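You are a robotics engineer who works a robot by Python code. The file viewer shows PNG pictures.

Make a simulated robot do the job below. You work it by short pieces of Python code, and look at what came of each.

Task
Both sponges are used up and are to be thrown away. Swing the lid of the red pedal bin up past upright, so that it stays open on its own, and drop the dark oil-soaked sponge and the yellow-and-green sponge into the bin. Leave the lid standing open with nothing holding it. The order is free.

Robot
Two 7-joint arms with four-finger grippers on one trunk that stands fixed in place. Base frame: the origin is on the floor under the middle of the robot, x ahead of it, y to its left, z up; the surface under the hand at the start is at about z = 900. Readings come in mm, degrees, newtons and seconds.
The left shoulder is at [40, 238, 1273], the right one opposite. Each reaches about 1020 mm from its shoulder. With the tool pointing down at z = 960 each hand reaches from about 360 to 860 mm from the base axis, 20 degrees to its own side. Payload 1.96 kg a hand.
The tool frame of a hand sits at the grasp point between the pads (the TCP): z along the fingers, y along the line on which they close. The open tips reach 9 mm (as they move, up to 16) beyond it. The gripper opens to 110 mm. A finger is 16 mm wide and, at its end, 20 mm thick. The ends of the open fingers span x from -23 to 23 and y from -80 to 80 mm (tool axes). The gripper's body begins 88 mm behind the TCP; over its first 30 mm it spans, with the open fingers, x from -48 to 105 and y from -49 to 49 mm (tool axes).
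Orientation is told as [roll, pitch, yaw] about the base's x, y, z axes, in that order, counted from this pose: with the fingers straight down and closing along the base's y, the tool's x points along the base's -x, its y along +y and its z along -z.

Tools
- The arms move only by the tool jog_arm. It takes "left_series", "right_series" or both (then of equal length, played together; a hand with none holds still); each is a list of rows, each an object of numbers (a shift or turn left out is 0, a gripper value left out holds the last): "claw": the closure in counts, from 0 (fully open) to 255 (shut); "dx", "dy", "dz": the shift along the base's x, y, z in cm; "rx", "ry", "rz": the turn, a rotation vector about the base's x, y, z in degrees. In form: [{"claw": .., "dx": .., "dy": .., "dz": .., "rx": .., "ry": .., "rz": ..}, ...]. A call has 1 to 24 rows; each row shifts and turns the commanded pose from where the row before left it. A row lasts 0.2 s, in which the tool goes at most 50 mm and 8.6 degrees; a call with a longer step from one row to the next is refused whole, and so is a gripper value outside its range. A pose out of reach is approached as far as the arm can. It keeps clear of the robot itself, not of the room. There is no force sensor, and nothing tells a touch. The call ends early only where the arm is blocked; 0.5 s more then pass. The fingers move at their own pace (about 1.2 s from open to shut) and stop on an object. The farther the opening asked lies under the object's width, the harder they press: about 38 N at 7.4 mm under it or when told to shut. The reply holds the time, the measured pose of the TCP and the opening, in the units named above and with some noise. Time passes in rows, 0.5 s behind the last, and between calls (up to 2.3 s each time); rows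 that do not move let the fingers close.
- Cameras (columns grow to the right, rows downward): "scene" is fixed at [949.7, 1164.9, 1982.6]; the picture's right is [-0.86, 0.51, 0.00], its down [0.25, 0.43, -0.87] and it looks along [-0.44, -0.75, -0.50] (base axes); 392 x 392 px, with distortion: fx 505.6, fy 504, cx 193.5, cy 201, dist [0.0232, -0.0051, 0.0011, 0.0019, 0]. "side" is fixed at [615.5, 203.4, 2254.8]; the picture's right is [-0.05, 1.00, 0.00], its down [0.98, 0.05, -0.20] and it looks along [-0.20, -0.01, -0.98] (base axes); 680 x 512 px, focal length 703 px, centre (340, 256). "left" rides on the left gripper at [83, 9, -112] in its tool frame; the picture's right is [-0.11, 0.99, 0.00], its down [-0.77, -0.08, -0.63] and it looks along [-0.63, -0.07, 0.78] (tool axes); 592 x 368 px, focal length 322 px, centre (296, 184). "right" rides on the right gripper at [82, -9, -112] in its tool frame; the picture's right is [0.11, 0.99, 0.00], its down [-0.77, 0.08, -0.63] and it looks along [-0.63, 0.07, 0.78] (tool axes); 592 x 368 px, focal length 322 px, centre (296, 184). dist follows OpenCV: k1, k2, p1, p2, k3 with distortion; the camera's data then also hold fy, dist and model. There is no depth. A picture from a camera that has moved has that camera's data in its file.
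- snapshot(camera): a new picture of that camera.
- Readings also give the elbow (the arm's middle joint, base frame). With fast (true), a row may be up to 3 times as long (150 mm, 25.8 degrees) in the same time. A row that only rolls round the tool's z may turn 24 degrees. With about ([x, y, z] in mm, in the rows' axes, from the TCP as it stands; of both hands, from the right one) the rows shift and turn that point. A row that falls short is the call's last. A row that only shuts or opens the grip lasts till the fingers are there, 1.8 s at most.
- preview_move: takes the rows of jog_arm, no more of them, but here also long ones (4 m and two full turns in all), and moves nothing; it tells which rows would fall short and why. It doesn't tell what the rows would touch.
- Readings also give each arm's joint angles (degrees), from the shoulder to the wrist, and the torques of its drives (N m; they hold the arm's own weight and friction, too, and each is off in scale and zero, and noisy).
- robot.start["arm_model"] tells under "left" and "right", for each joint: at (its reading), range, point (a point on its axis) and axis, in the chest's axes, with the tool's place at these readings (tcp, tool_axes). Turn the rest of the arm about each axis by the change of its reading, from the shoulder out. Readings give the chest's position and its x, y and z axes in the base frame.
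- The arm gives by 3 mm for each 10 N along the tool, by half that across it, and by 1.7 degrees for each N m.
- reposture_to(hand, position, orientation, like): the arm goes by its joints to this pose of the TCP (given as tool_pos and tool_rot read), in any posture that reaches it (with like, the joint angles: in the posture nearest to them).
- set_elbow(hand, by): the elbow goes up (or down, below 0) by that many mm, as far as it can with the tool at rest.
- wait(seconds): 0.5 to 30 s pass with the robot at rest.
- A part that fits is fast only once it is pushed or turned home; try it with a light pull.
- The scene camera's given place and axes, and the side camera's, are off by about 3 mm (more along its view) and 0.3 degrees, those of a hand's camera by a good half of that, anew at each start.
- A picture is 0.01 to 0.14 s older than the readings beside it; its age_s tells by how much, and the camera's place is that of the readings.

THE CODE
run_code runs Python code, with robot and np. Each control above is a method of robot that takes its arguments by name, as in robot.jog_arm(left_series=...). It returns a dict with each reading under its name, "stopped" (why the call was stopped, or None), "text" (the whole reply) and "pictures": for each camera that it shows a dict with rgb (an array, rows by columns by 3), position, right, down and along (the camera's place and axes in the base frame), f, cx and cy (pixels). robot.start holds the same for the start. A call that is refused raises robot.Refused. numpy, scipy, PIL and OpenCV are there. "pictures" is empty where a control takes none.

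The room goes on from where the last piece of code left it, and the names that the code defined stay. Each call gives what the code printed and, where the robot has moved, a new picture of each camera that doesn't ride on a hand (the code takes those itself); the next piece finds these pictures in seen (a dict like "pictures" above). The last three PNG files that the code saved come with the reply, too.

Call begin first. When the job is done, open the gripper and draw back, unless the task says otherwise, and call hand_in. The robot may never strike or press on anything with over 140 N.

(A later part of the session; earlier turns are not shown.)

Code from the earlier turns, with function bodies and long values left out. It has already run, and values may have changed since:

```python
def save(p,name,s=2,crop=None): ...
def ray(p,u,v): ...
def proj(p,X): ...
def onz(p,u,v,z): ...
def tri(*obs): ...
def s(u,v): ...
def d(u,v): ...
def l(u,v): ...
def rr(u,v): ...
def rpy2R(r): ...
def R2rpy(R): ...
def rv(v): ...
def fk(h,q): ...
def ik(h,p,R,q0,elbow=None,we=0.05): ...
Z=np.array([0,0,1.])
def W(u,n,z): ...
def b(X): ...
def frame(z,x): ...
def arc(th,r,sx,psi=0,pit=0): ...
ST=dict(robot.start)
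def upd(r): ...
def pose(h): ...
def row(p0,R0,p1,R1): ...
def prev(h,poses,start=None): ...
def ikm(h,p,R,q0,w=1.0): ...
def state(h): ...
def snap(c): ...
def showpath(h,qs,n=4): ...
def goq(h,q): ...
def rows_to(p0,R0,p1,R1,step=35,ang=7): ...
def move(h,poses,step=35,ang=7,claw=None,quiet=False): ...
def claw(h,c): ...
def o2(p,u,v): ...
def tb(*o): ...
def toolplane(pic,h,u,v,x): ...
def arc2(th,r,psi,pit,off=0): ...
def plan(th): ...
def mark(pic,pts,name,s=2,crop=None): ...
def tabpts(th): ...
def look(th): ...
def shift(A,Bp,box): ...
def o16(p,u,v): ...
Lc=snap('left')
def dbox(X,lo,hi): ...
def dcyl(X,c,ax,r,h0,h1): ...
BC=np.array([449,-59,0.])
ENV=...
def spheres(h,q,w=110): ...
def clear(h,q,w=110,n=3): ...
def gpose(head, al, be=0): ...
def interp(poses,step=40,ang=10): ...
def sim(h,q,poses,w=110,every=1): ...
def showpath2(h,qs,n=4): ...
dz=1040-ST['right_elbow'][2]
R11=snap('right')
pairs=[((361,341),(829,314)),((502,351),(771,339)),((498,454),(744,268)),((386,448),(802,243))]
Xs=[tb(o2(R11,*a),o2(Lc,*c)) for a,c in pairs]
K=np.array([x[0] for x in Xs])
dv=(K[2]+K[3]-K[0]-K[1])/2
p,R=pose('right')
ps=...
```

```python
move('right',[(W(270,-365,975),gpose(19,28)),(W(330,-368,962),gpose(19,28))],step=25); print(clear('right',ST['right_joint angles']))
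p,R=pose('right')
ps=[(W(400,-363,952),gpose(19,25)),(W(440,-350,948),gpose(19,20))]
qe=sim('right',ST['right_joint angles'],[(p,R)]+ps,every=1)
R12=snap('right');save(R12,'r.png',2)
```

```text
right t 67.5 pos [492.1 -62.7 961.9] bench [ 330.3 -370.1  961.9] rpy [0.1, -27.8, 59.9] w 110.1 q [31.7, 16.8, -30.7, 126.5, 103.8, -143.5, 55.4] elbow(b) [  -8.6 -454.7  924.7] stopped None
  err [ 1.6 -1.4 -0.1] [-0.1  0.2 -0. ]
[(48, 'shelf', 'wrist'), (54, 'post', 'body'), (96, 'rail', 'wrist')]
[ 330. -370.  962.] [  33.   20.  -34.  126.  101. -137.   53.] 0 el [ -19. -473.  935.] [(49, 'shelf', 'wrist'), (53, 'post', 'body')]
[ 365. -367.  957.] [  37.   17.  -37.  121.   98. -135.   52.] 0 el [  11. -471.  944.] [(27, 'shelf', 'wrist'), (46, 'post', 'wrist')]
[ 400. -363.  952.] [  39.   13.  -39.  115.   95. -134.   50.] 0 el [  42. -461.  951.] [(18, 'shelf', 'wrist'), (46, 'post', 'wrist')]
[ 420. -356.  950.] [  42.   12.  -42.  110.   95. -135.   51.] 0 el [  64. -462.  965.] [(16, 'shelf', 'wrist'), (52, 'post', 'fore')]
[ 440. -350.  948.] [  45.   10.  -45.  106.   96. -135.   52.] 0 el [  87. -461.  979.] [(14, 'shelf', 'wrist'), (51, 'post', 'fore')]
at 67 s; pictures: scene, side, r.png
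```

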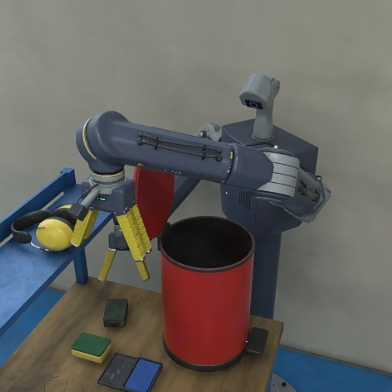

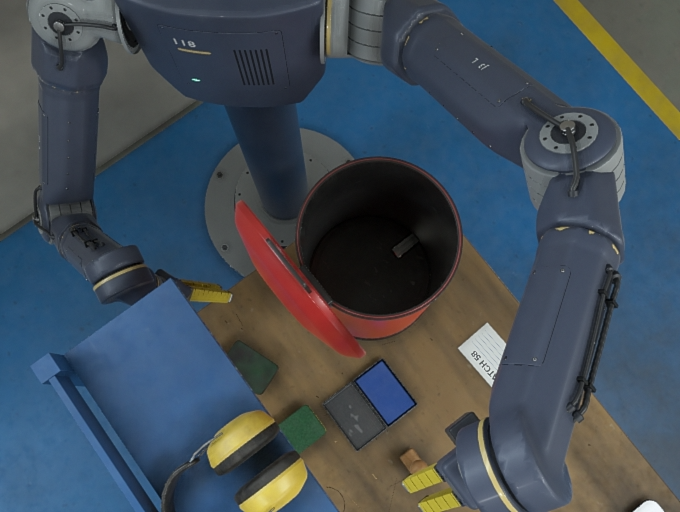

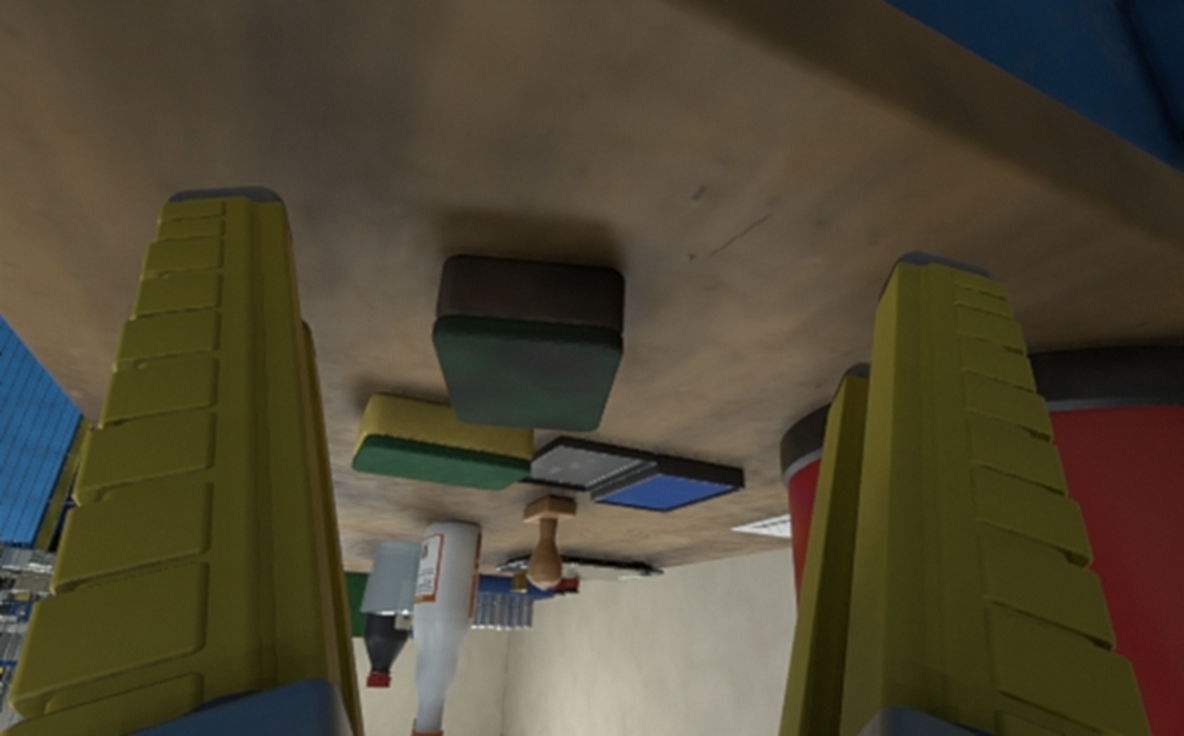

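```python
print('bottom',[b(onz(R12,u/2,v/2,900)) for u,v in [(447,254),(624,268)]],'top',[b(onz(R12,u/2,v/2,928)) for u,v in [(430,324),(624,338),(598,432),(456,425)]])
print(tb(o2(R12,450,255),o2(R11,379,304)),tb(o2(R12,622,268),o2(R11,500,315)))
ps=[(W(372,-373,942),gpose(19,28)),(W(435,-352,935),gpose(19,23))]
move('right',ps,step=20,ang=4); print(clear('right',ST['right_joint angles']))
R13=snap('right');save(R13,'r.png',2); save(snap('left'),'l.png',4,(320,60,480,260))
```

```text
bottom [array([ 412.1, -391.3,  900. ]), array([ 390.5, -333.2,  900. ])] top [array([ 411.9, -393.1,  928. ]), array([ 389.2, -333. ,  928. ]), array([ 486.7, -297.2,  928. ]), array([ 514.2, -359.9,  928. ])]
(array([ 409.1, -391. ,  902.3]), [0.4, 0.4]) (array([ 393.7, -332.6,  898.3]), [0.2, 0.2])
right t 69.5 pos [560.9  19.6 936.2] bench [ 436.3 -353.1  936.2] rpy [0.4, -23.2, 59.8] w 110.1 q [37.0, 5.2, -35.4, 107.6, 91.2, -140.0, 47.1] elbow(b) [  78.9 -410.3  937.3] stopped None
  err [1.7 0.  1.2] [ 0.4  0.2 -0. ]
[(32, 'shelf', 'wrist'), (60, 'post', 'wrist'), (72, 'table', 'body')]
at 69 s; pictures: scene, side, r.png, l.png
```

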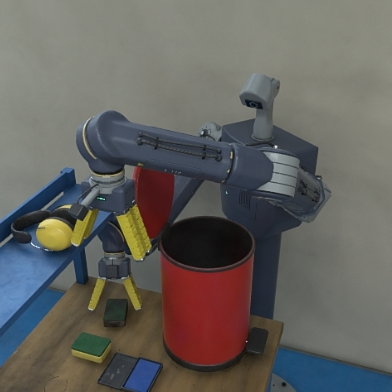

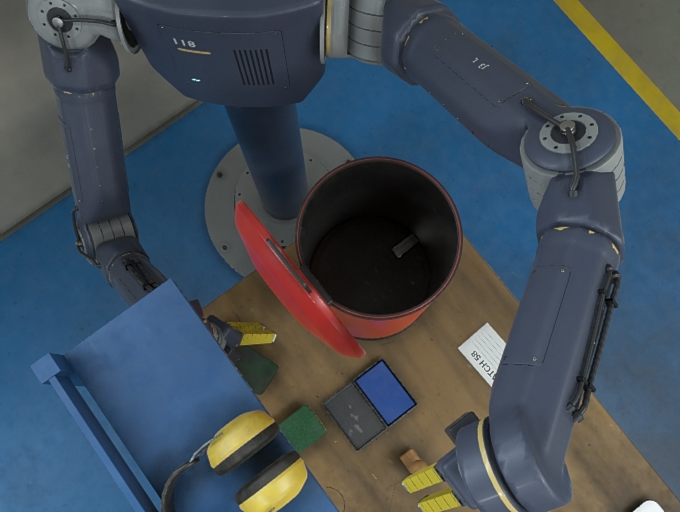

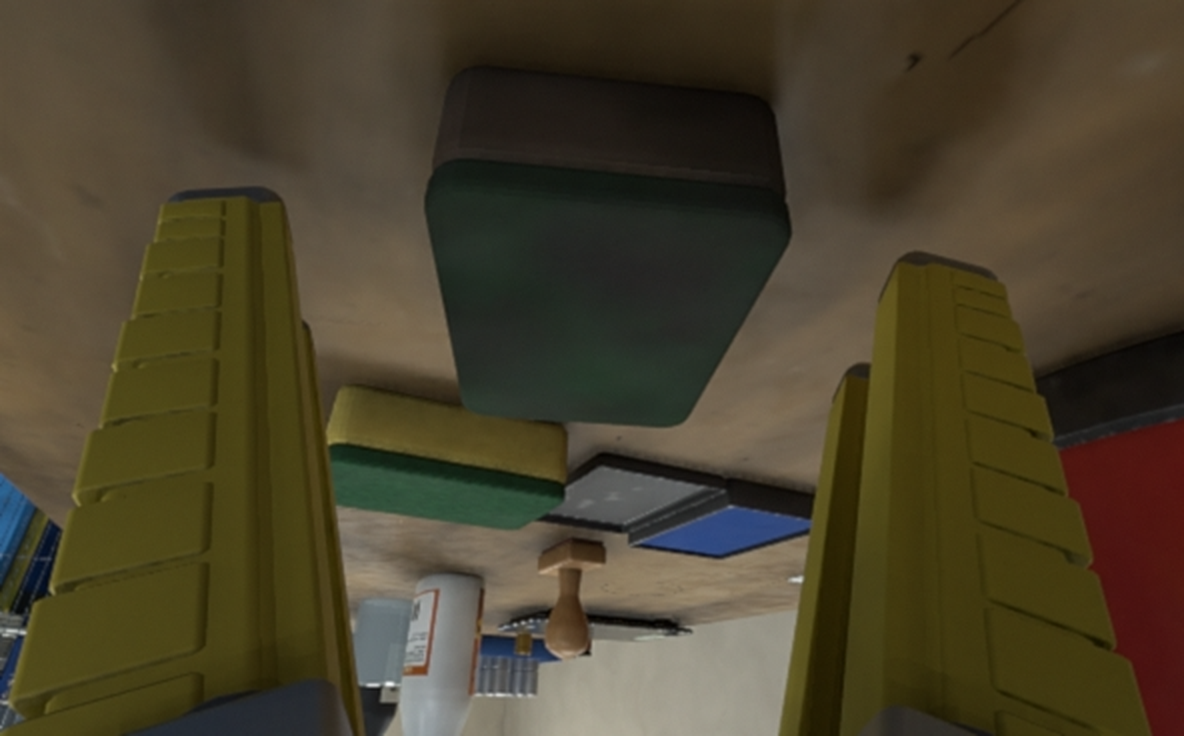

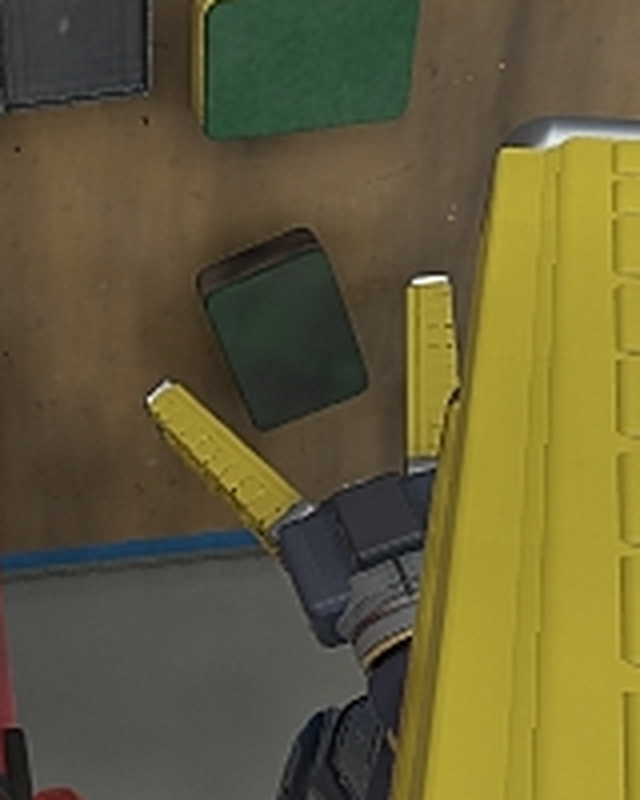

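```python
move('right',[(W(446,-348,925),gpose(19,15))],step=6,ang=3); print(clear('right',ST['right_joint angles']))
claw('right',100); Ra=snap('right')
claw('right',130); Rb=snap('right')
save({'rgb':np.vstack([Ra['rgb'],Rb['rgb']])},'r.png',1.6); state('right')
```

```text
right t 70.6 pos [564.6  30.3 924.1] bench [ 446.1 -347.4  924.1] rpy [-0.3, -15.0, 59.9] w 110.1 q [43.6, 6.2, -44.6, 101.3, 96.1, -141.4, 54.2] elbow(b) [ 101.2 -435.6  971.7] stopped None
  err [-0.3  0.5 -0.9] [-0.1 -0.3 -0.2]
[(33, 'shelf', 'wrist'), (62, 'post', 'fore'), (66, 'table', 'body')]
width 67.1
width 55.8
right t 72.5 pos [564.5  30.4 924.2] bench [ 446.1 -347.3  924.2] rpy [-0.3, -15.1, 59.9] w 55.8 q [43.6, 6.2, -44.6, 101.4, 96.1, -141.4, 54.2] elbow(b) [ 101.2 -435.6  971.7] stopped None
at 73 s; pictures: scene, side, r.png
```

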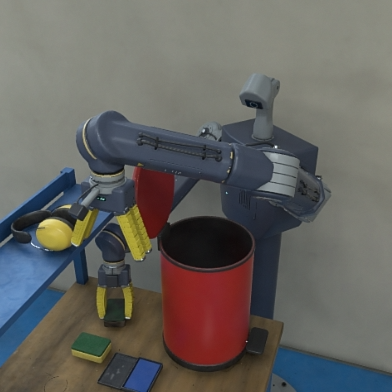

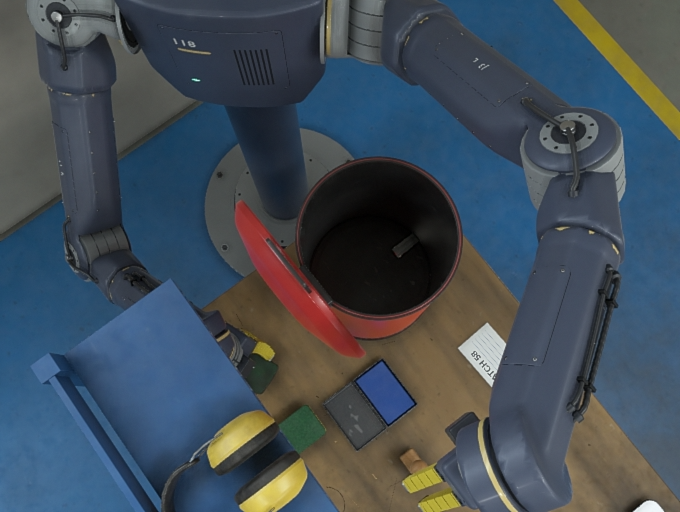

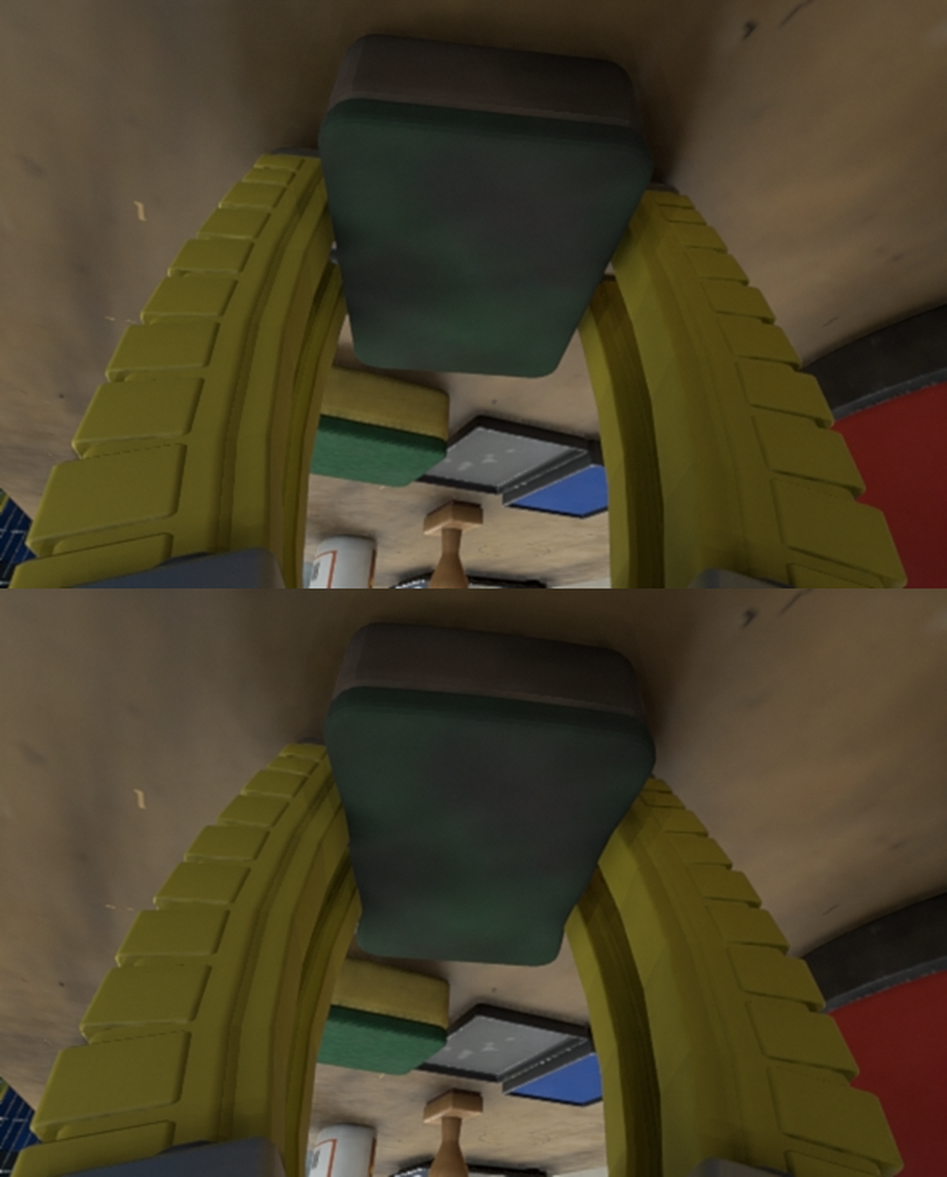

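```python
move('right',[(W(446,-347,934),gpose(19,17)),(W(435,-345,944),gpose(19,24))],step=5,ang=3); print(clear('right',ST['right_joint angles'],56))
Ra=snap('right')
p,R=pose('right')
ps=[(W(340,-345,952),gpose(19,27)),(W(265,-355,975),gpose(19,22))]
qe=sim('right',ST['right_joint angles'],[(p,R)]+ps,56); print(prev('right',ps))
save(Ra,'r.png',1.6)
```

```text
right t 74.1 pos [553.5  24.4 942.7] bench [ 433.8 -344.6  942.7] rpy [-0.1, -23.6, 59.9] w 55.8 q [39.3, 7.6, -39.5, 109.0, 91.7, -136.1, 49.1] elbow(b) [  78.3 -430.   950.3] stopped None
  err [-1.1 -0.5 -1.3] [-0.4  0.1 -0.1]
[(25, 'shelf', 'wrist'), (66, 'post', 'fore'), (80, 'table', 'body')]
[ 434. -345.  943.] [  40.    8.  -41.  109.   92. -135.   49.] 0 el [  74. -437.  951.] [(25, 'shelf', 'wrist'), (64, 'post', 'fore')]
[ 403. -345.  946.] [  39.   12.  -41.  115.   94. -134.   52.] 0 el [  46. -453.  947.] [(24, 'shelf', 'wrist'), (65, 'post', 'wrist')]
[ 371. -345.  949.] [  37.   16.  -41.  121.   95. -134.   54.] 0 el [  19. -465.  943.] [(30, 'shelf', 'wrist'), (66, 'post', 'wrist')]
[ 340. -345.  952.] [  35.   19.  -40.  126.   97. -134.   55.] 0 el [  -9. -474.  939.] [(47, 'shelf', 'wrist'), (75, 'post', 'wrist')]
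[ 302. -350.  964.] [  38.   25.  -43.  131.  103. -134.   62.] 0 el [ -31. -511.  964.] [(57, 'shelf', 'wrist'), (80, 'post', 'body')]
[ 265. -355.  975.] [  41.   31.  -46.  136.  109. -134.   67.] 0 el [ -52. -542.  992.] [(75, 'shelf', 'wrist'), (90, 'post', 'body')]
every row is in reach
at 74 s; pictures: scene, side, r.png
```

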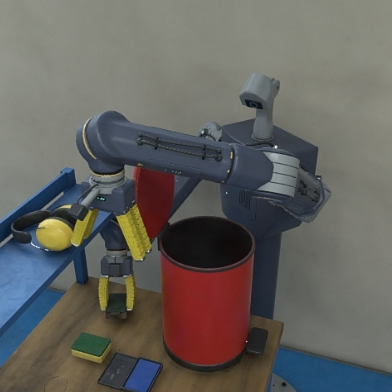

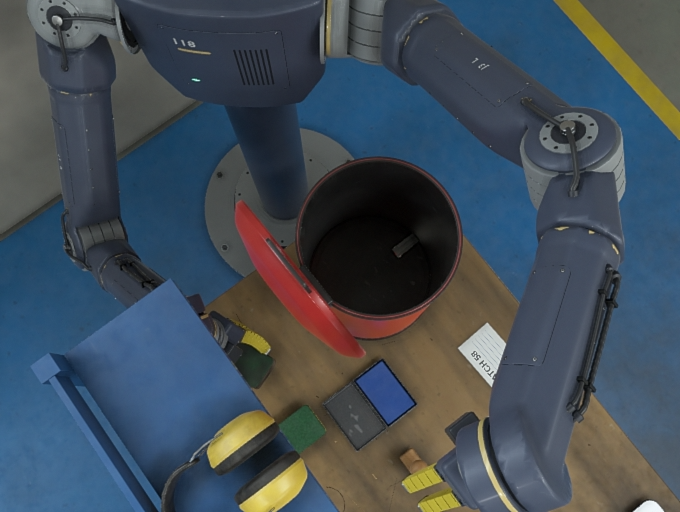

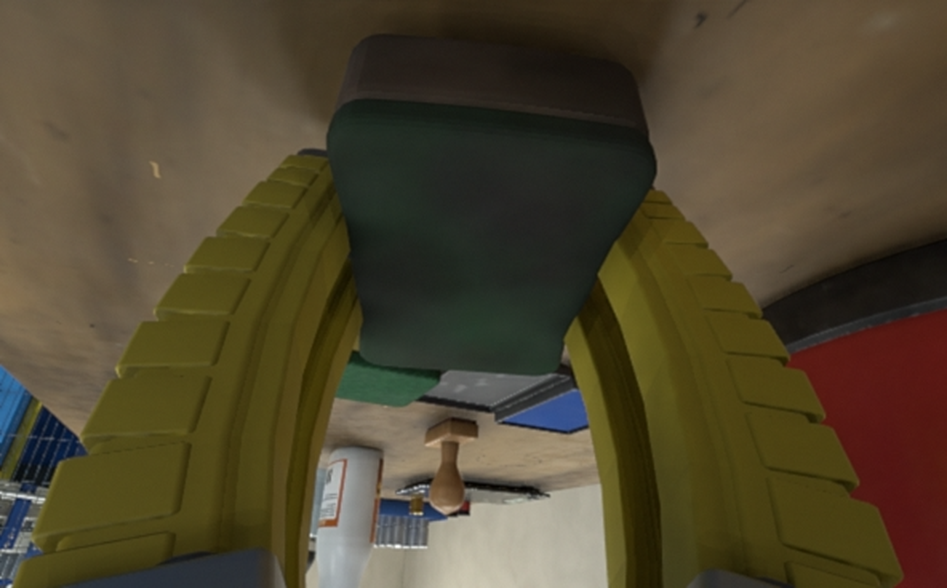

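```python
move('right',ps,step=20,ang=4); print(clear('right',ST['right_joint angles'],56))
HELD=[True]
_sph=spheres
def spheres(h,q,w=110):
    X,r,nm=_sph(h,q,w)
    if h=='right' and HELD[0]:
        p,R,_,_=fk(h,q)
        e=b(np.array([p+R@np.array([x,y,10]) for x in(-35,0,35) for y in (-18,18)]))
        X=np.vstack([X,e]); r=np.concatenate([r,[22]*6]); nm=nm+['finger']*6
    return X,r,nm
pL,RL=pose('left')
psl=[(W(720,60,1440),rv(Z*25)@RL)]
t=prev('left',psl);print(t)
if t.startswith('every'): move('left',psl); print(clear('left',ST['left_joint angles']))
p,R=pose('right')
route=[(W(228,-345,1030),gpose(19,14)),(W(215,-330,1200),gpose(28,18)),(W(215,-260,1330),gpose(45,32)),(W(225,-150,1370),gpose(55,42)),(W(290,-70,1370),gpose(42,48)),(W(380,-50,1350),gpose(22,48)),(W(445,-50,1305),gpose(10,45))]
qe=sim('right',ST['right_joint angles'],[(p,R)]+route,56); print(prev('right',route))
save(snap('left'),'l.png',1.6)
```

```text
right t 76.4 pos [431.9 -96.5 978. ] bench [ 262.7 -356.1  978. ] rpy [0.1, -22.5, 60.1] w 55.8 q [39.2, 29.4, -42.6, 136.3, 110.4, -137.4, 67.8] elbow(b) [ -55.7 -529.3  980.6] stopped None
  err [-1.  -2.3  3. ] [ 0.5 -0.2  0.2]
[(77, 'shelf', 'wrist'), (90, 'post', 'body'), (124, 'rail', 'wrist')]
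every row is in reach
left t 78.2 pos [ 503.9  516.9 1439.3] bench [ 719.4   59.7 1439.3] rpy [1.6, 1.9, -115.4] w 110.1 q [152.6, 53.3, -128.3, 76.7, -119.5, 144.3, 23.8] elbow(b) [ 524.4  310.3 1515. ] stopped None
  err [-0.2 -0.6 -0.7] [-0.3 -0.1 -0.1]
[(143, 'bin', 'upper'), (233, 'lid', 'finger'), (319, 'muffs', 'finger')]
[ 263. -357.  978.] [  40.   30.  -44.  136.  110. -135.   67.] 0 el [ -55. -539.  988.] [(77, 'shelf', 'wrist'), (90, 'post', 'body')]
[ 245. -351. 1004.] [  50.   33.  -52.  139.  117. -135.   76.] 0 el [ -39. -576. 1044.] [(71, 'shelf', 'wrist'), (102, 'post', 'body')]
[ 228. -345. 1030.] [  60.   35.  -58.  140.  125. -134.   84.] 0 el [ -22. -600. 1097.] [(72, 'shelf', 'wrist'), (115, 'post', 'body')]
[ 225. -342. 1064.] [  65.   35.  -57.  141.  130. -133.   84.] 0 el [ -12. -610. 1129.] [(66, 'shelf', 'body'), (118, 'post', 'body')]
[ 223. -339. 1098.] [  70.   35.  -56.  142.  135. -131.   84.] 0 el [  -5. -618. 1161.] [(56, 'shelf', 'body'), (122, 'post', 'body')]
[ 220. -336. 1132.] [  76.   36.  -57.  141.  137. -127.   81.] 0 el [  -4. -627. 1202.] [(55, 'shelf', 'body'), (125, 'post', 'body')]
[ 218. -333. 1166.] [  83.   37.  -58.  140.  140. -121.   77.] 0 el [  -8. -633. 1247.] [(59, 'shelf', 'body'), (127, 'lid', 'body')]
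[ 215. -330. 1200.] [  90.   39.  -60.  139.  142. -115.   72.] 0 el [ -18. -636. 1292.] [(50, 'shelf', 'finger'), (120, 'lid', 'body')]
[ 215. -312. 1232.] [  95.   39.  -60.  138.  143. -109.   65.] 0 el [ -22. -635. 1323.] [(43, 'shelf', 'finger'), (111, 'lid', 'body')]
[ 215. -295. 1265.] [ 100.   39.  -60.  137.  144. -103.   59.] 0 el [ -26. -632. 1350.] [(53, 'shelf', 'finger'), (89, 'lid', 'finger')]
[ 215. -277. 1298.] [103.  39. -60. 135. 145. -98.  53.] 0 el [ -29. -627. 1374.] [(67, 'lid', 'finger'), (68, 'shelf', 'finger')]
[ 215. -260. 1330.] [107.  38. -59. 133. 147. -94.  47.] 0 el [ -30. -622. 1393.] [(52, 'lid', 'finger'), (90, 'shelf', 'finger')]
[ 218. -223. 1343.] [108.  35. -58. 134. 145. -88.  46.] 0 el [  -8. -613. 1406.] [(45, 'lid', 'finger'), (112, 'shelf', 'finger')]
[ 222. -187. 1357.] [108.  31. -57. 134. 143. -84.  46.] 0 el [  18. -601. 1415.] [(45, 'lid', 'finger'), (133, 'bin', 'finger')]
[ 225. -150. 1370.] [109.  27. -55. 134. 140. -80.  47.] 0 el [  47. -586. 1422.] [(49, 'lid', 'finger'), (129, 'bin', 'finger')]
[ 247. -123. 1370.] [111.  23. -58. 134. 131. -76.  55.] 0 el [  71. -568. 1437.] [(45, 'lid', 'finger'), (107, 'bin', 'finger')]
[ 268.  -97. 1370.] [113.  18. -60. 134. 123. -74.  63.] 0 el [  95. -546. 1453.] [(48, 'lid', 'finger'), (87, 'bin', 'finger')]
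[ 290.  -70. 1370.] [115.  14. -62. 133. 115. -73.  72.] 0 el [ 118. -521. 1469.] [(57, 'lid', 'body'), (73, 'bin', 'finger')]
[ 320.  -63. 1363.] [117.  11. -66. 131. 109. -75.  80.] 0 el [ 131. -501. 1483.] [(46, 'lid', 'body'), (59, 'bin', 'finger')]
[ 350.  -57. 1357.] [119.   8. -70. 129. 105. -76.  88.] 0 el [ 144. -478. 1496.] [(41, 'lid', 'body'), (51, 'bin', 'finger')]
[ 380.  -50. 1350.] [122.   4. -74. 125. 102. -77.  95.] 0 el [ 155. -452. 1513.] [(45, 'bin', 'finger'), (45, 'lid', 'body')]
[ 412.  -50. 1328.] [123.   1. -80. 122.  99. -77. 100.] 0 el [ 170. -429. 1518.] [(23, 'bin', 'finger'), (48, 'lid', 'body')]
[ 445.  -50. 1305.] [124.  -3. -84. 117.  98. -78. 104.] 0 el [ 185. -403. 1520.] [(1, 'bin', 'finger'), (40, 'lid', 'fore')]
every row is in reach
at 78 s; pictures: scene, side, l.png
```

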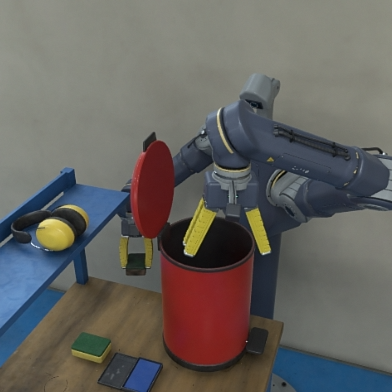

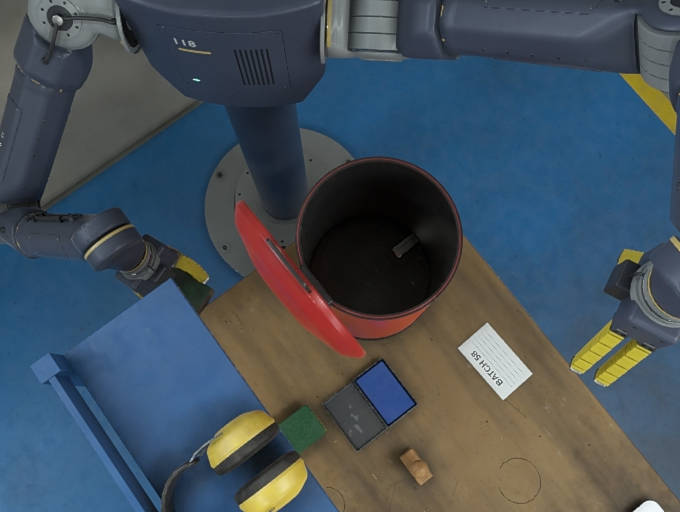

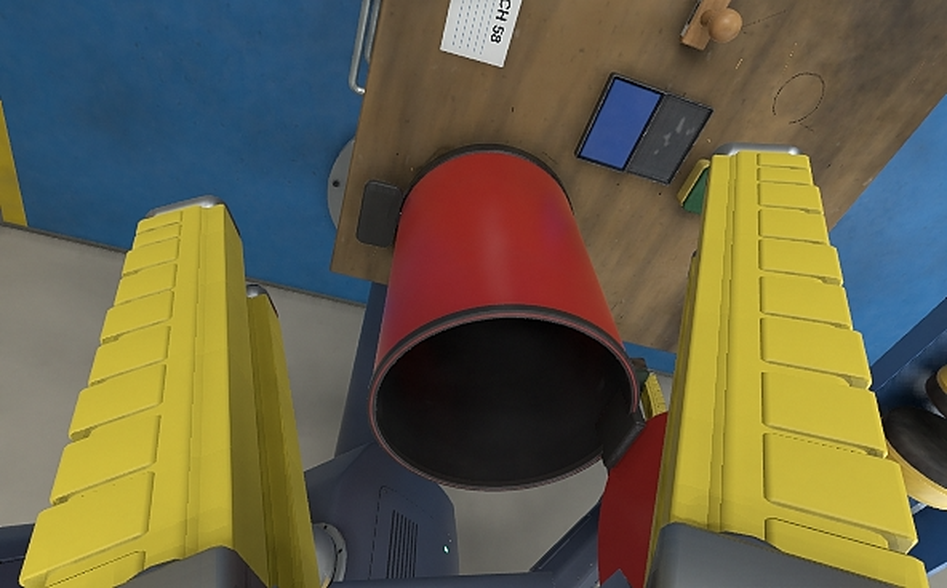

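```python
def staged(h,route,w,minc=25,step=25,ang=5):
    for wp in route:
        # predict from the real posture first
        q=np.array(ST[h+'_joint angles'],float); worst=(999,)
        for p,R in interp([pose(h),wp])[1:]:
            q,e=ikm(h,p,R,q); worst=min(worst,clear(h,q,w,1)[0])
        if worst[0]<minc: print('too tight ahead',worst,b(wp[0])); return False
        r=move(h,[wp],step=step,ang=ang,quiet=True)
        print(b(pose(h)[0]),ST[h+'_joint angles'],'el',b(ST[h+'_elbow']).round(),'w',ST[h+'_grip_width'],clear(h,ST[h+'_joint angles'],w,2))
        if r['stopped'] or np.linalg.norm(pose(h)[0]-wp[0])>8: print('off'); return False
    return True
staged('right',route[:5],56)
save(snap('right'),'r.png',1.6); save(snap('left'),'l.png',1.6)
```

```text
[ 229.4 -342.1 1026.1] [58.7, 33.6, -57.1, 140.6, 125.8, -137.2, 86.0] el [ -19. -593. 1088.] w 55.8 [(70, 'shelf', 'wrist'), (117, 'post', 'body')]
[ 217.2 -330.2 1201.2] [83.7, 34.7, -51.5, 138.2, 148.6, -127.4, 79.8] el [   8. -630. 1250.] w 55.8 [(48, 'shelf', 'finger'), (118, 'lid', 'body')]
[ 213.3 -260.8 1330.7] [91.5, 26.6, -37.2, 133.3, 156.7, -120.3, 69.7] el [  60. -610. 1308.] w 55.8 [(54, 'lid', 'finger'), (92, 'shelf', 'finger')]
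[ 226.5 -149.3 1368. ] [92.1, 10.3, -32.8, 133.9, 147.5, -113.4, 72.6] el [ 162. -536. 1318.] w 55.8 [(49, 'lid', 'finger'), (67, 'post', 'elbow')]
[ 287.9  -69.9 1371.9] [96.3, -0.7, -41.8, 133.2, 126.0, -111.8, 89.3] el [ 221. -469. 1346.] w 55.8 [(16, 'post', 'elbow'), (16, 'rail', 'elbow')]
at 86 s; pictures: scene, side, r.png, l.png
```

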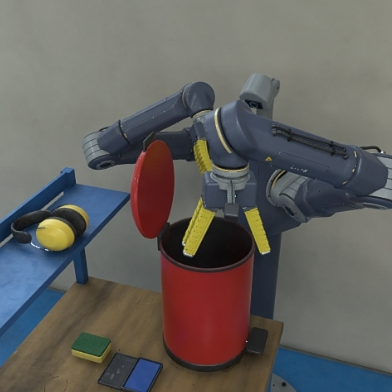

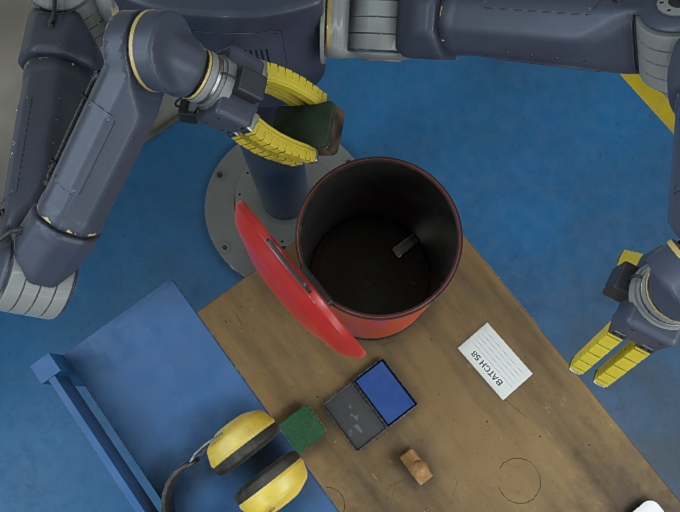

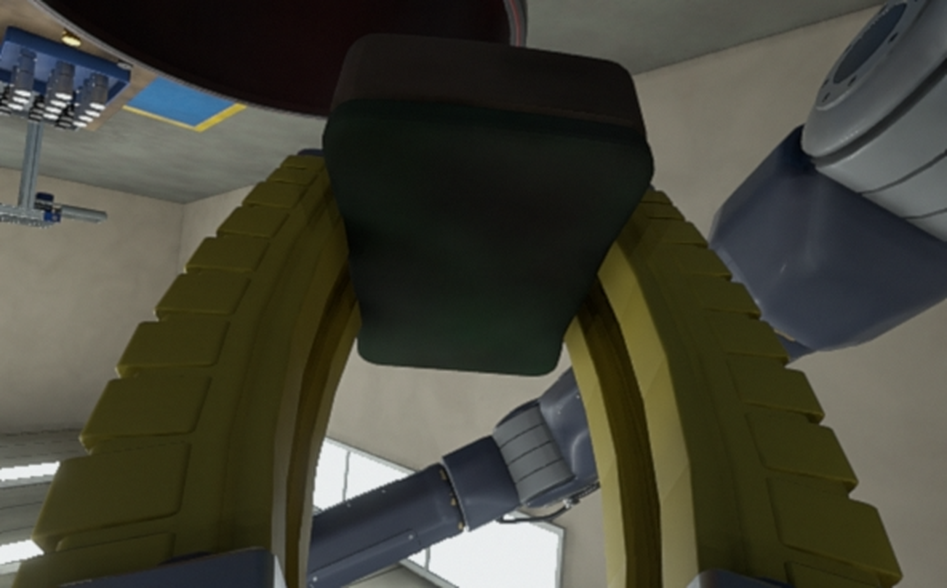

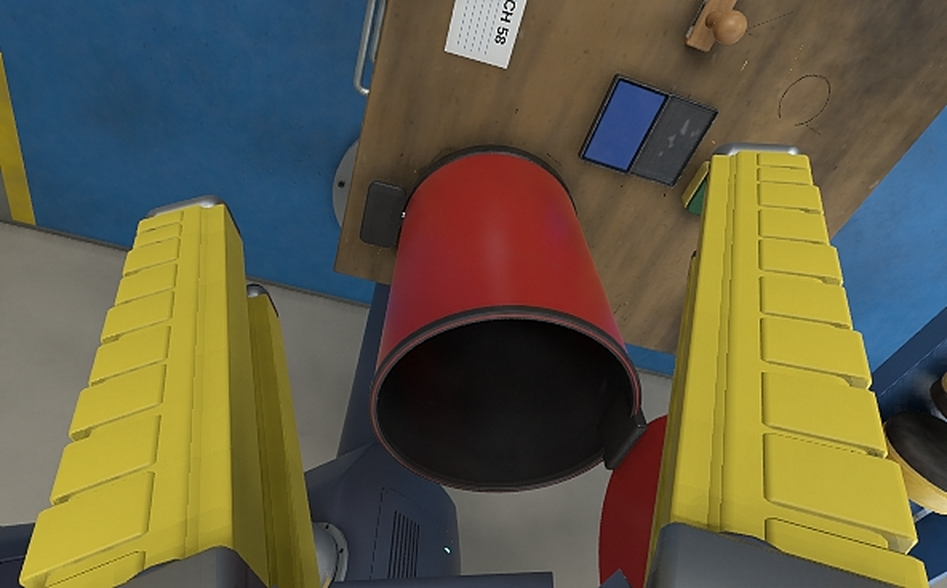

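```python
r=upd(robot.set_elbow(hand='right',by=160)); state('right'); print(clear('right',ST['right_joint angles'],56))
_ikm=ikm
def ikm(h,p,R,q0,w=0.0): return _ikm(h,p,R,q0,w)
p,R=pose('right')
r2=[(W(380,-48,1350),gpose(24,46)),(W(448,-50,1305),gpose(12,42))]
qe=sim('right',ST['right_joint angles'],[(p,R)]+r2,56); print(prev('right',r2))
```

```text
right t 87.2 pos [ 263.4  136.4 1371.4] bench [ 288.3  -69.8 1371.4] rpy [0.4, -48.0, 82.5] w 55.8 q [120.4, 16.5, -68.1, 133.3, 114.0, -64.3, 68.7] elbow(b) [  87.8 -518.5 1503.7] stopped None
[(59, 'lid', 'body'), (75, 'bin', 'finger'), (186, 'post', 'elbow')]
[ 288.  -70. 1371.] [120.  16. -68. 133. 114. -64.  69.] 0 el [  88. -519. 1503.] [(59, 'lid', 'body'), (74, 'bin', 'finger')]
[ 319.  -63. 1364.] [123.  13. -72. 131. 109. -66.  76.] 0 el [ 104. -497. 1517.] [(46, 'lid', 'body'), (60, 'bin', 'finger')]
[ 349.  -55. 1357.] [124.   9. -75. 128. 106. -67.  83.] 0 el [ 119. -472. 1530.] [(41, 'lid', 'body'), (52, 'bin', 'finger')]
[ 380.  -48. 1350.] [126.   5. -79. 124. 104. -69.  89.] 0 el [ 135. -445. 1541.] [(45, 'bin', 'finger'), (45, 'lid', 'body')]
[ 403.  -49. 1335.] [127.   3. -82. 121. 103. -70.  92.] 0 el [ 148. -430. 1541.] [(31, 'bin', 'finger'), (46, 'lid', 'body')]
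[ 425.  -49. 1320.] [127.   0. -84. 118. 102. -71.  95.] 0 el [ 161. -414. 1540.] [(16, 'bin', 'finger'), (50, 'lid', 'body')]
[ 448.  -50. 1305.] [127.  -3. -87. 115. 102. -71.  97.] 0 el [ 175. -397. 1537.] [(2, 'bin', 'finger'), (39, 'lid', 'fore')]
every row is in reach
at 87 s; pictures: scene, side
```

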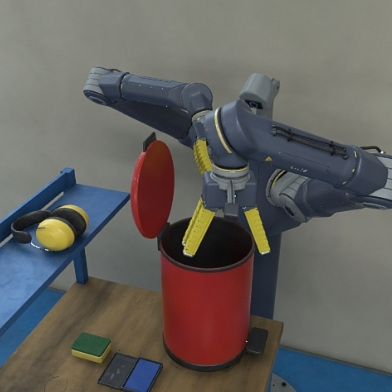

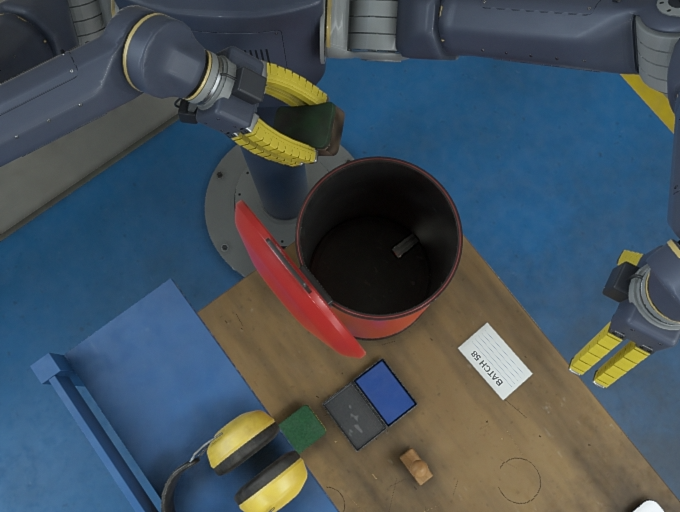

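```python
def dbin(X):
    rad=np.hypot(X[:,0]-BC[0],X[:,1]-BC[1]); a=np.maximum(rad-125,110-rad); c=X[:,2]-1250
    dd=np.stack([a,c],1); return np.linalg.norm(np.maximum(dd,0),axis=1)+np.minimum(dd.max(1),0)
ENV['bin']=dbin
r2=[(W(335,-56,1362),gpose(32,47)),(W(380,-47,1348),gpose(22,46)),(W(415,-48,1325),gpose(15,44)),(W(441,-52,1298),gpose(10,42))]
staged('right',r2,56,minc=22,step=15,ang=4)
Ra=snap('right');La=snap('left')
save({'rgb':np.vstack([Ra['rgb'],La['rgb']])},'r.png',1.6)
```

```text
[ 336.8  -56.4 1361.5] [124.6, 10.7, -74.5, 128.9, 107.0, -65.9, 80.3] el [ 113. -477. 1530.] w 55.8 [(45, 'lid', 'body'), (57, 'bin', 'finger')]
[ 377.9  -47.  1347.3] [128.3, 4.9, -80.2, 124.0, 103.2, -67.9, 91.7] el [ 129. -435. 1552.] w 55.8 [(46, 'bin', 'finger'), (48, 'lid', 'body')]
[ 416.5  -48.2 1325.6] [128.6, 0.4, -84.4, 119.4, 101.9, -70.5, 97.5] el [ 154. -409. 1552.] w 55.8 [(45, 'bin', 'finger'), (53, 'lid', 'body')]
[ 442.1  -52.1 1298.1] [127.8, -2.6, -88.2, 116.3, 101.0, -71.0, 100.6] el [ 172. -392. 1546.] w 55.8 [(43, 'lid', 'fore'), (48, 'bin', 'cam')]
at 92 s; pictures: scene, side, r.png
```

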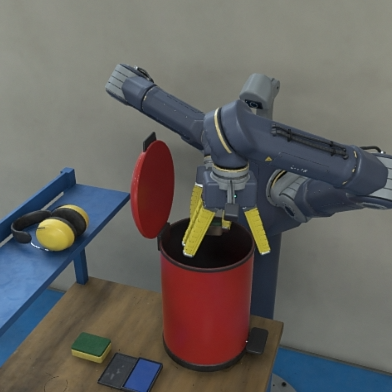

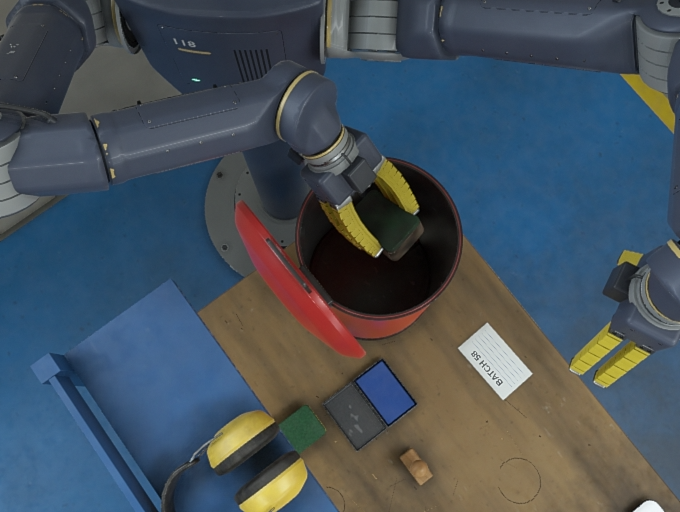

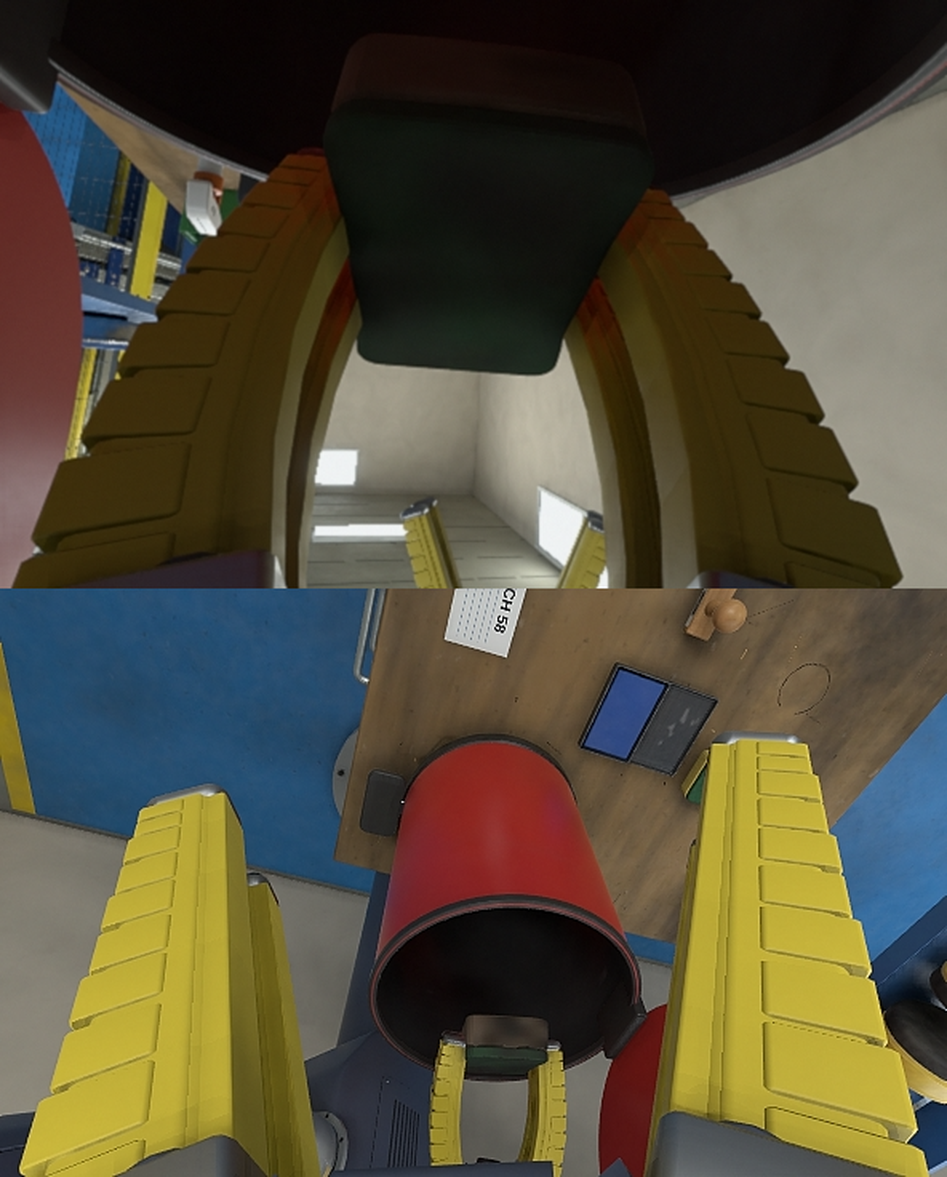

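```python
staged('right',[(W(442,-52,1283),gpose(10,41))],56,minc=22,step=10,ang=4)
claw('right',50); upd(robot.wait(seconds=1))
HELD[0]=False
Ra=snap('right');La=snap('left')
save({'rgb':np.vstack([Ra['rgb'],La['rgb']])},'r.png',1.6)
def bright(p,g=0.55): return {'rgb':(255*(np.asarray(p['rgb'])/255.)**g).astype(np.uint8)}
save(bright(snap('side')),'d.png',4,(270,130,500,360))
```

```text
[ 442.6  -52.6 1283.1] [127.0, -3.2, -89.3, 116.8, 99.9, -70.7, 101.5] el [ 177. -391. 1539.] w 55.8 [(35, 'lid', 'fore'), (36, 'bin', 'cam')]
width 89.1
at 94 s; pictures: scene, side, r.png, d.png
```

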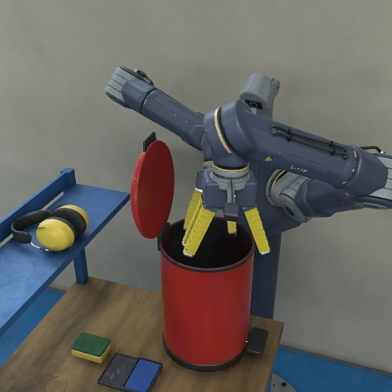

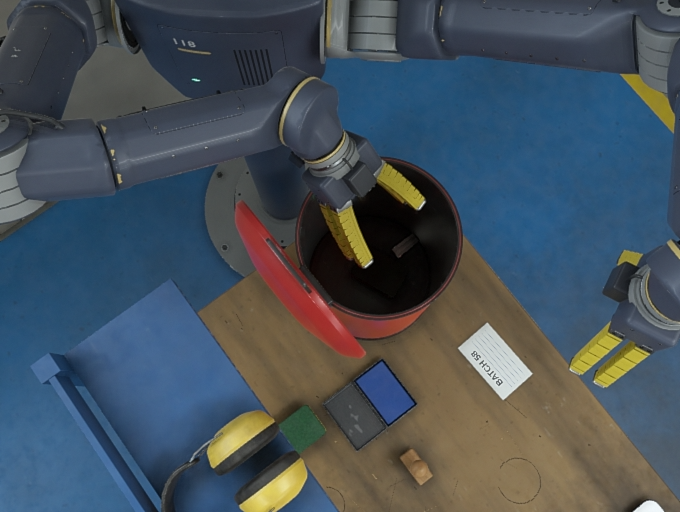

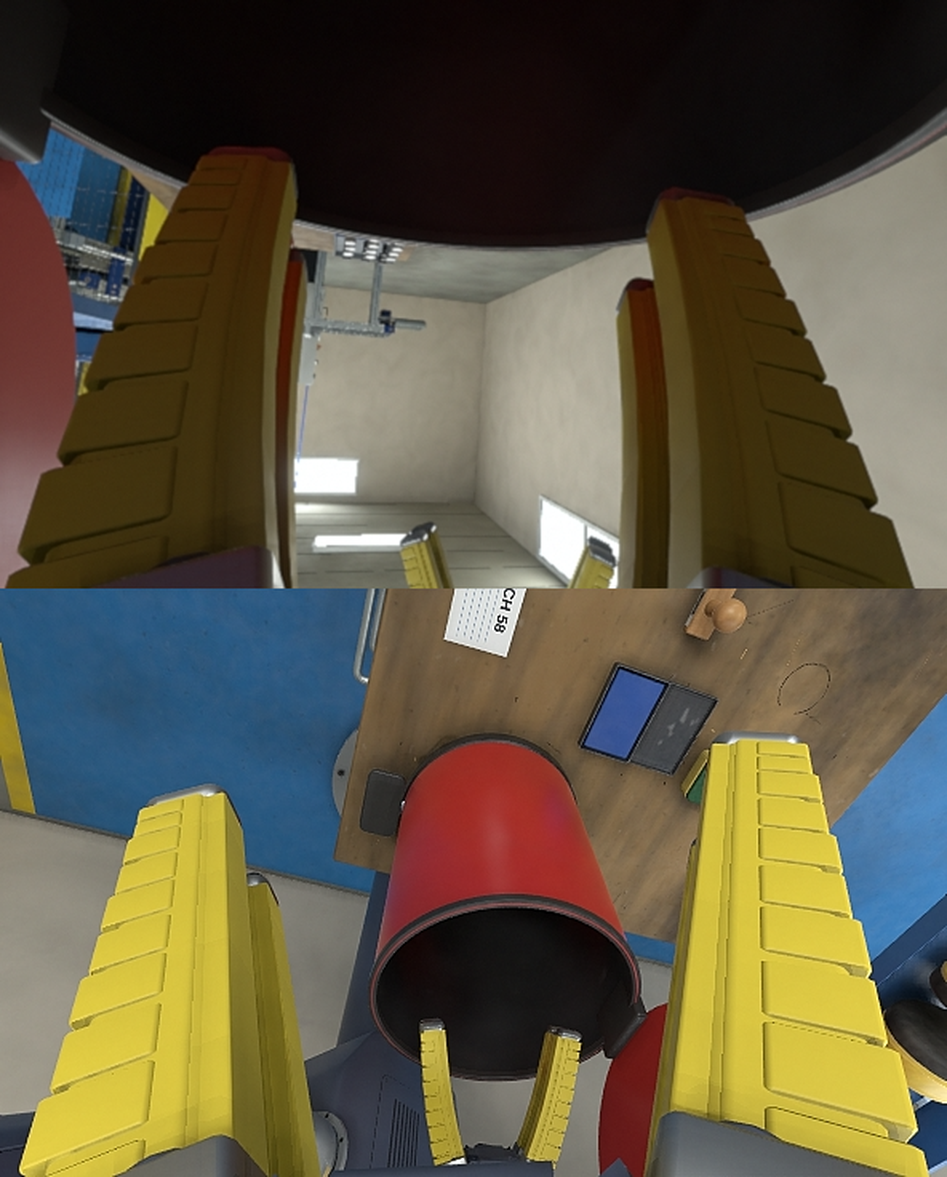

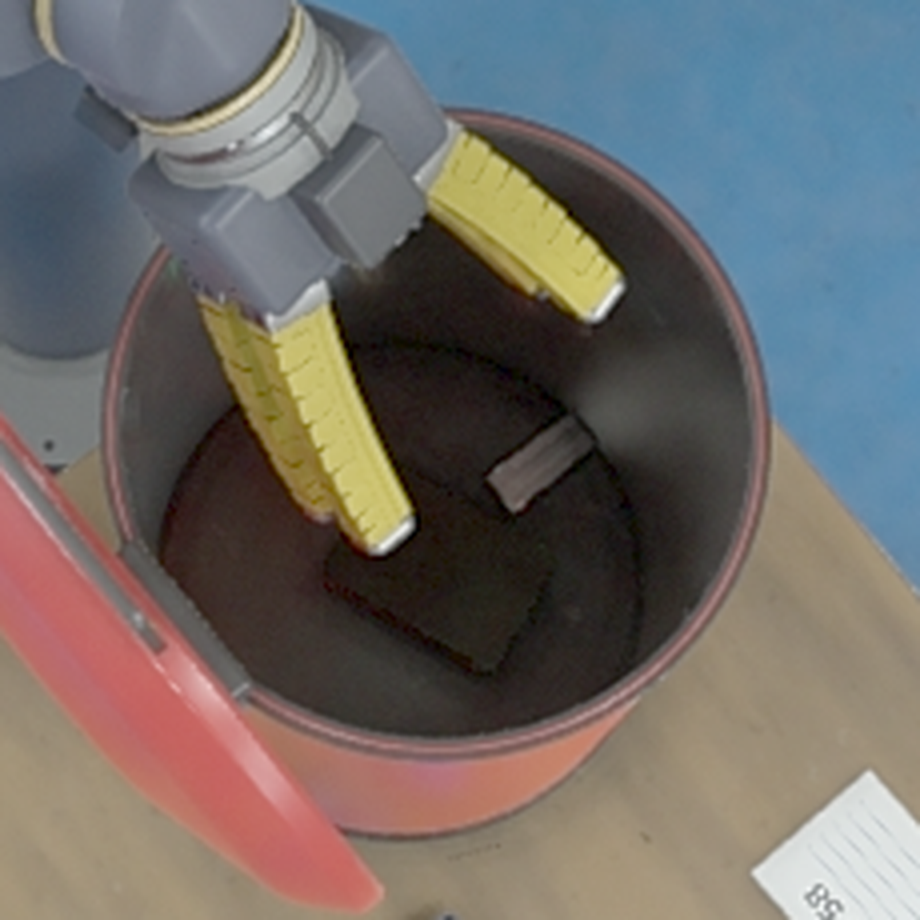

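```python
claw('right',130)
back=[(W(415,-48,1325),gpose(15,44)),(W(380,-47,1348),gpose(22,46)),(W(335,-56,1362),gpose(32,47)),(W(285,-72,1370),gpose(42,48)),(W(222,-150,1370),gpose(55,42)),(W(213,-260,1330),gpose(45,32)),(W(215,-330,1200),gpose(28,18))]
ok=staged('right',back,56,minc=22,step=20,ang=5)
if ok:
    print(ST['right_elbow'])
save(bright(snap('side')),'d.png',3,(200,130,500,400))
```

```text
width 54.8
[ 415.5  -47.8 1325.8] [129.3, 0.3, -84.8, 119.4, 102.4, -69.8, 97.1] el [ 151. -408. 1557.] w 55.1 [(55, 'lid', 'body'), (61, 'bin', 'finger')]
[ 379.4  -46.3 1349.4] [128.2, 5.0, -79.9, 124.6, 102.6, -68.2, 92.2] el [ 130. -438. 1552.] w 55.1 [(49, 'lid', 'body'), (73, 'bin', 'finger')]
[ 333.1  -56.9 1361. ] [125.0, 10.9, -74.8, 129.4, 106.8, -65.4, 81.1] el [ 106. -480. 1534.] w 55.1 [(46, 'lid', 'body'), (85, 'bin', 'finger')]
[ 284.8  -70.3 1370.1] [120.5, 16.8, -68.2, 134.1, 113.1, -64.3, 69.2] el [  80. -521. 1504.] w 55.1 [(60, 'lid', 'finger'), (98, 'bin', 'finger')]
[ 221.3 -151.  1370.2] [113.7, 29.6, -61.2, 133.9, 140.4, -72.7, 41.2] el [  18. -586. 1447.] w 55.1 [(52, 'lid', 'finger'), (142, 'bin', 'finger')]
[ 214.4 -261.3 1329.7] [113.6, 41.2, -68.1, 133.2, 146.4, -85.0, 38.8] el [ -59. -619. 1427.] w 55.1 [(76, 'lid', 'finger'), (89, 'shelf', 'finger')]
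[ 216.1 -328.6 1199.6] [109.8, 43.0, -84.2, 138.6, 132.5, -90.4, 55.4] el [ -65. -627. 1392.] w 55.1 [(61, 'shelf', 'finger'), (118, 'lid', 'body')]
[362.3, -516.4, 1392.0]
at 105 s; pictures: scene, side, d.png
```

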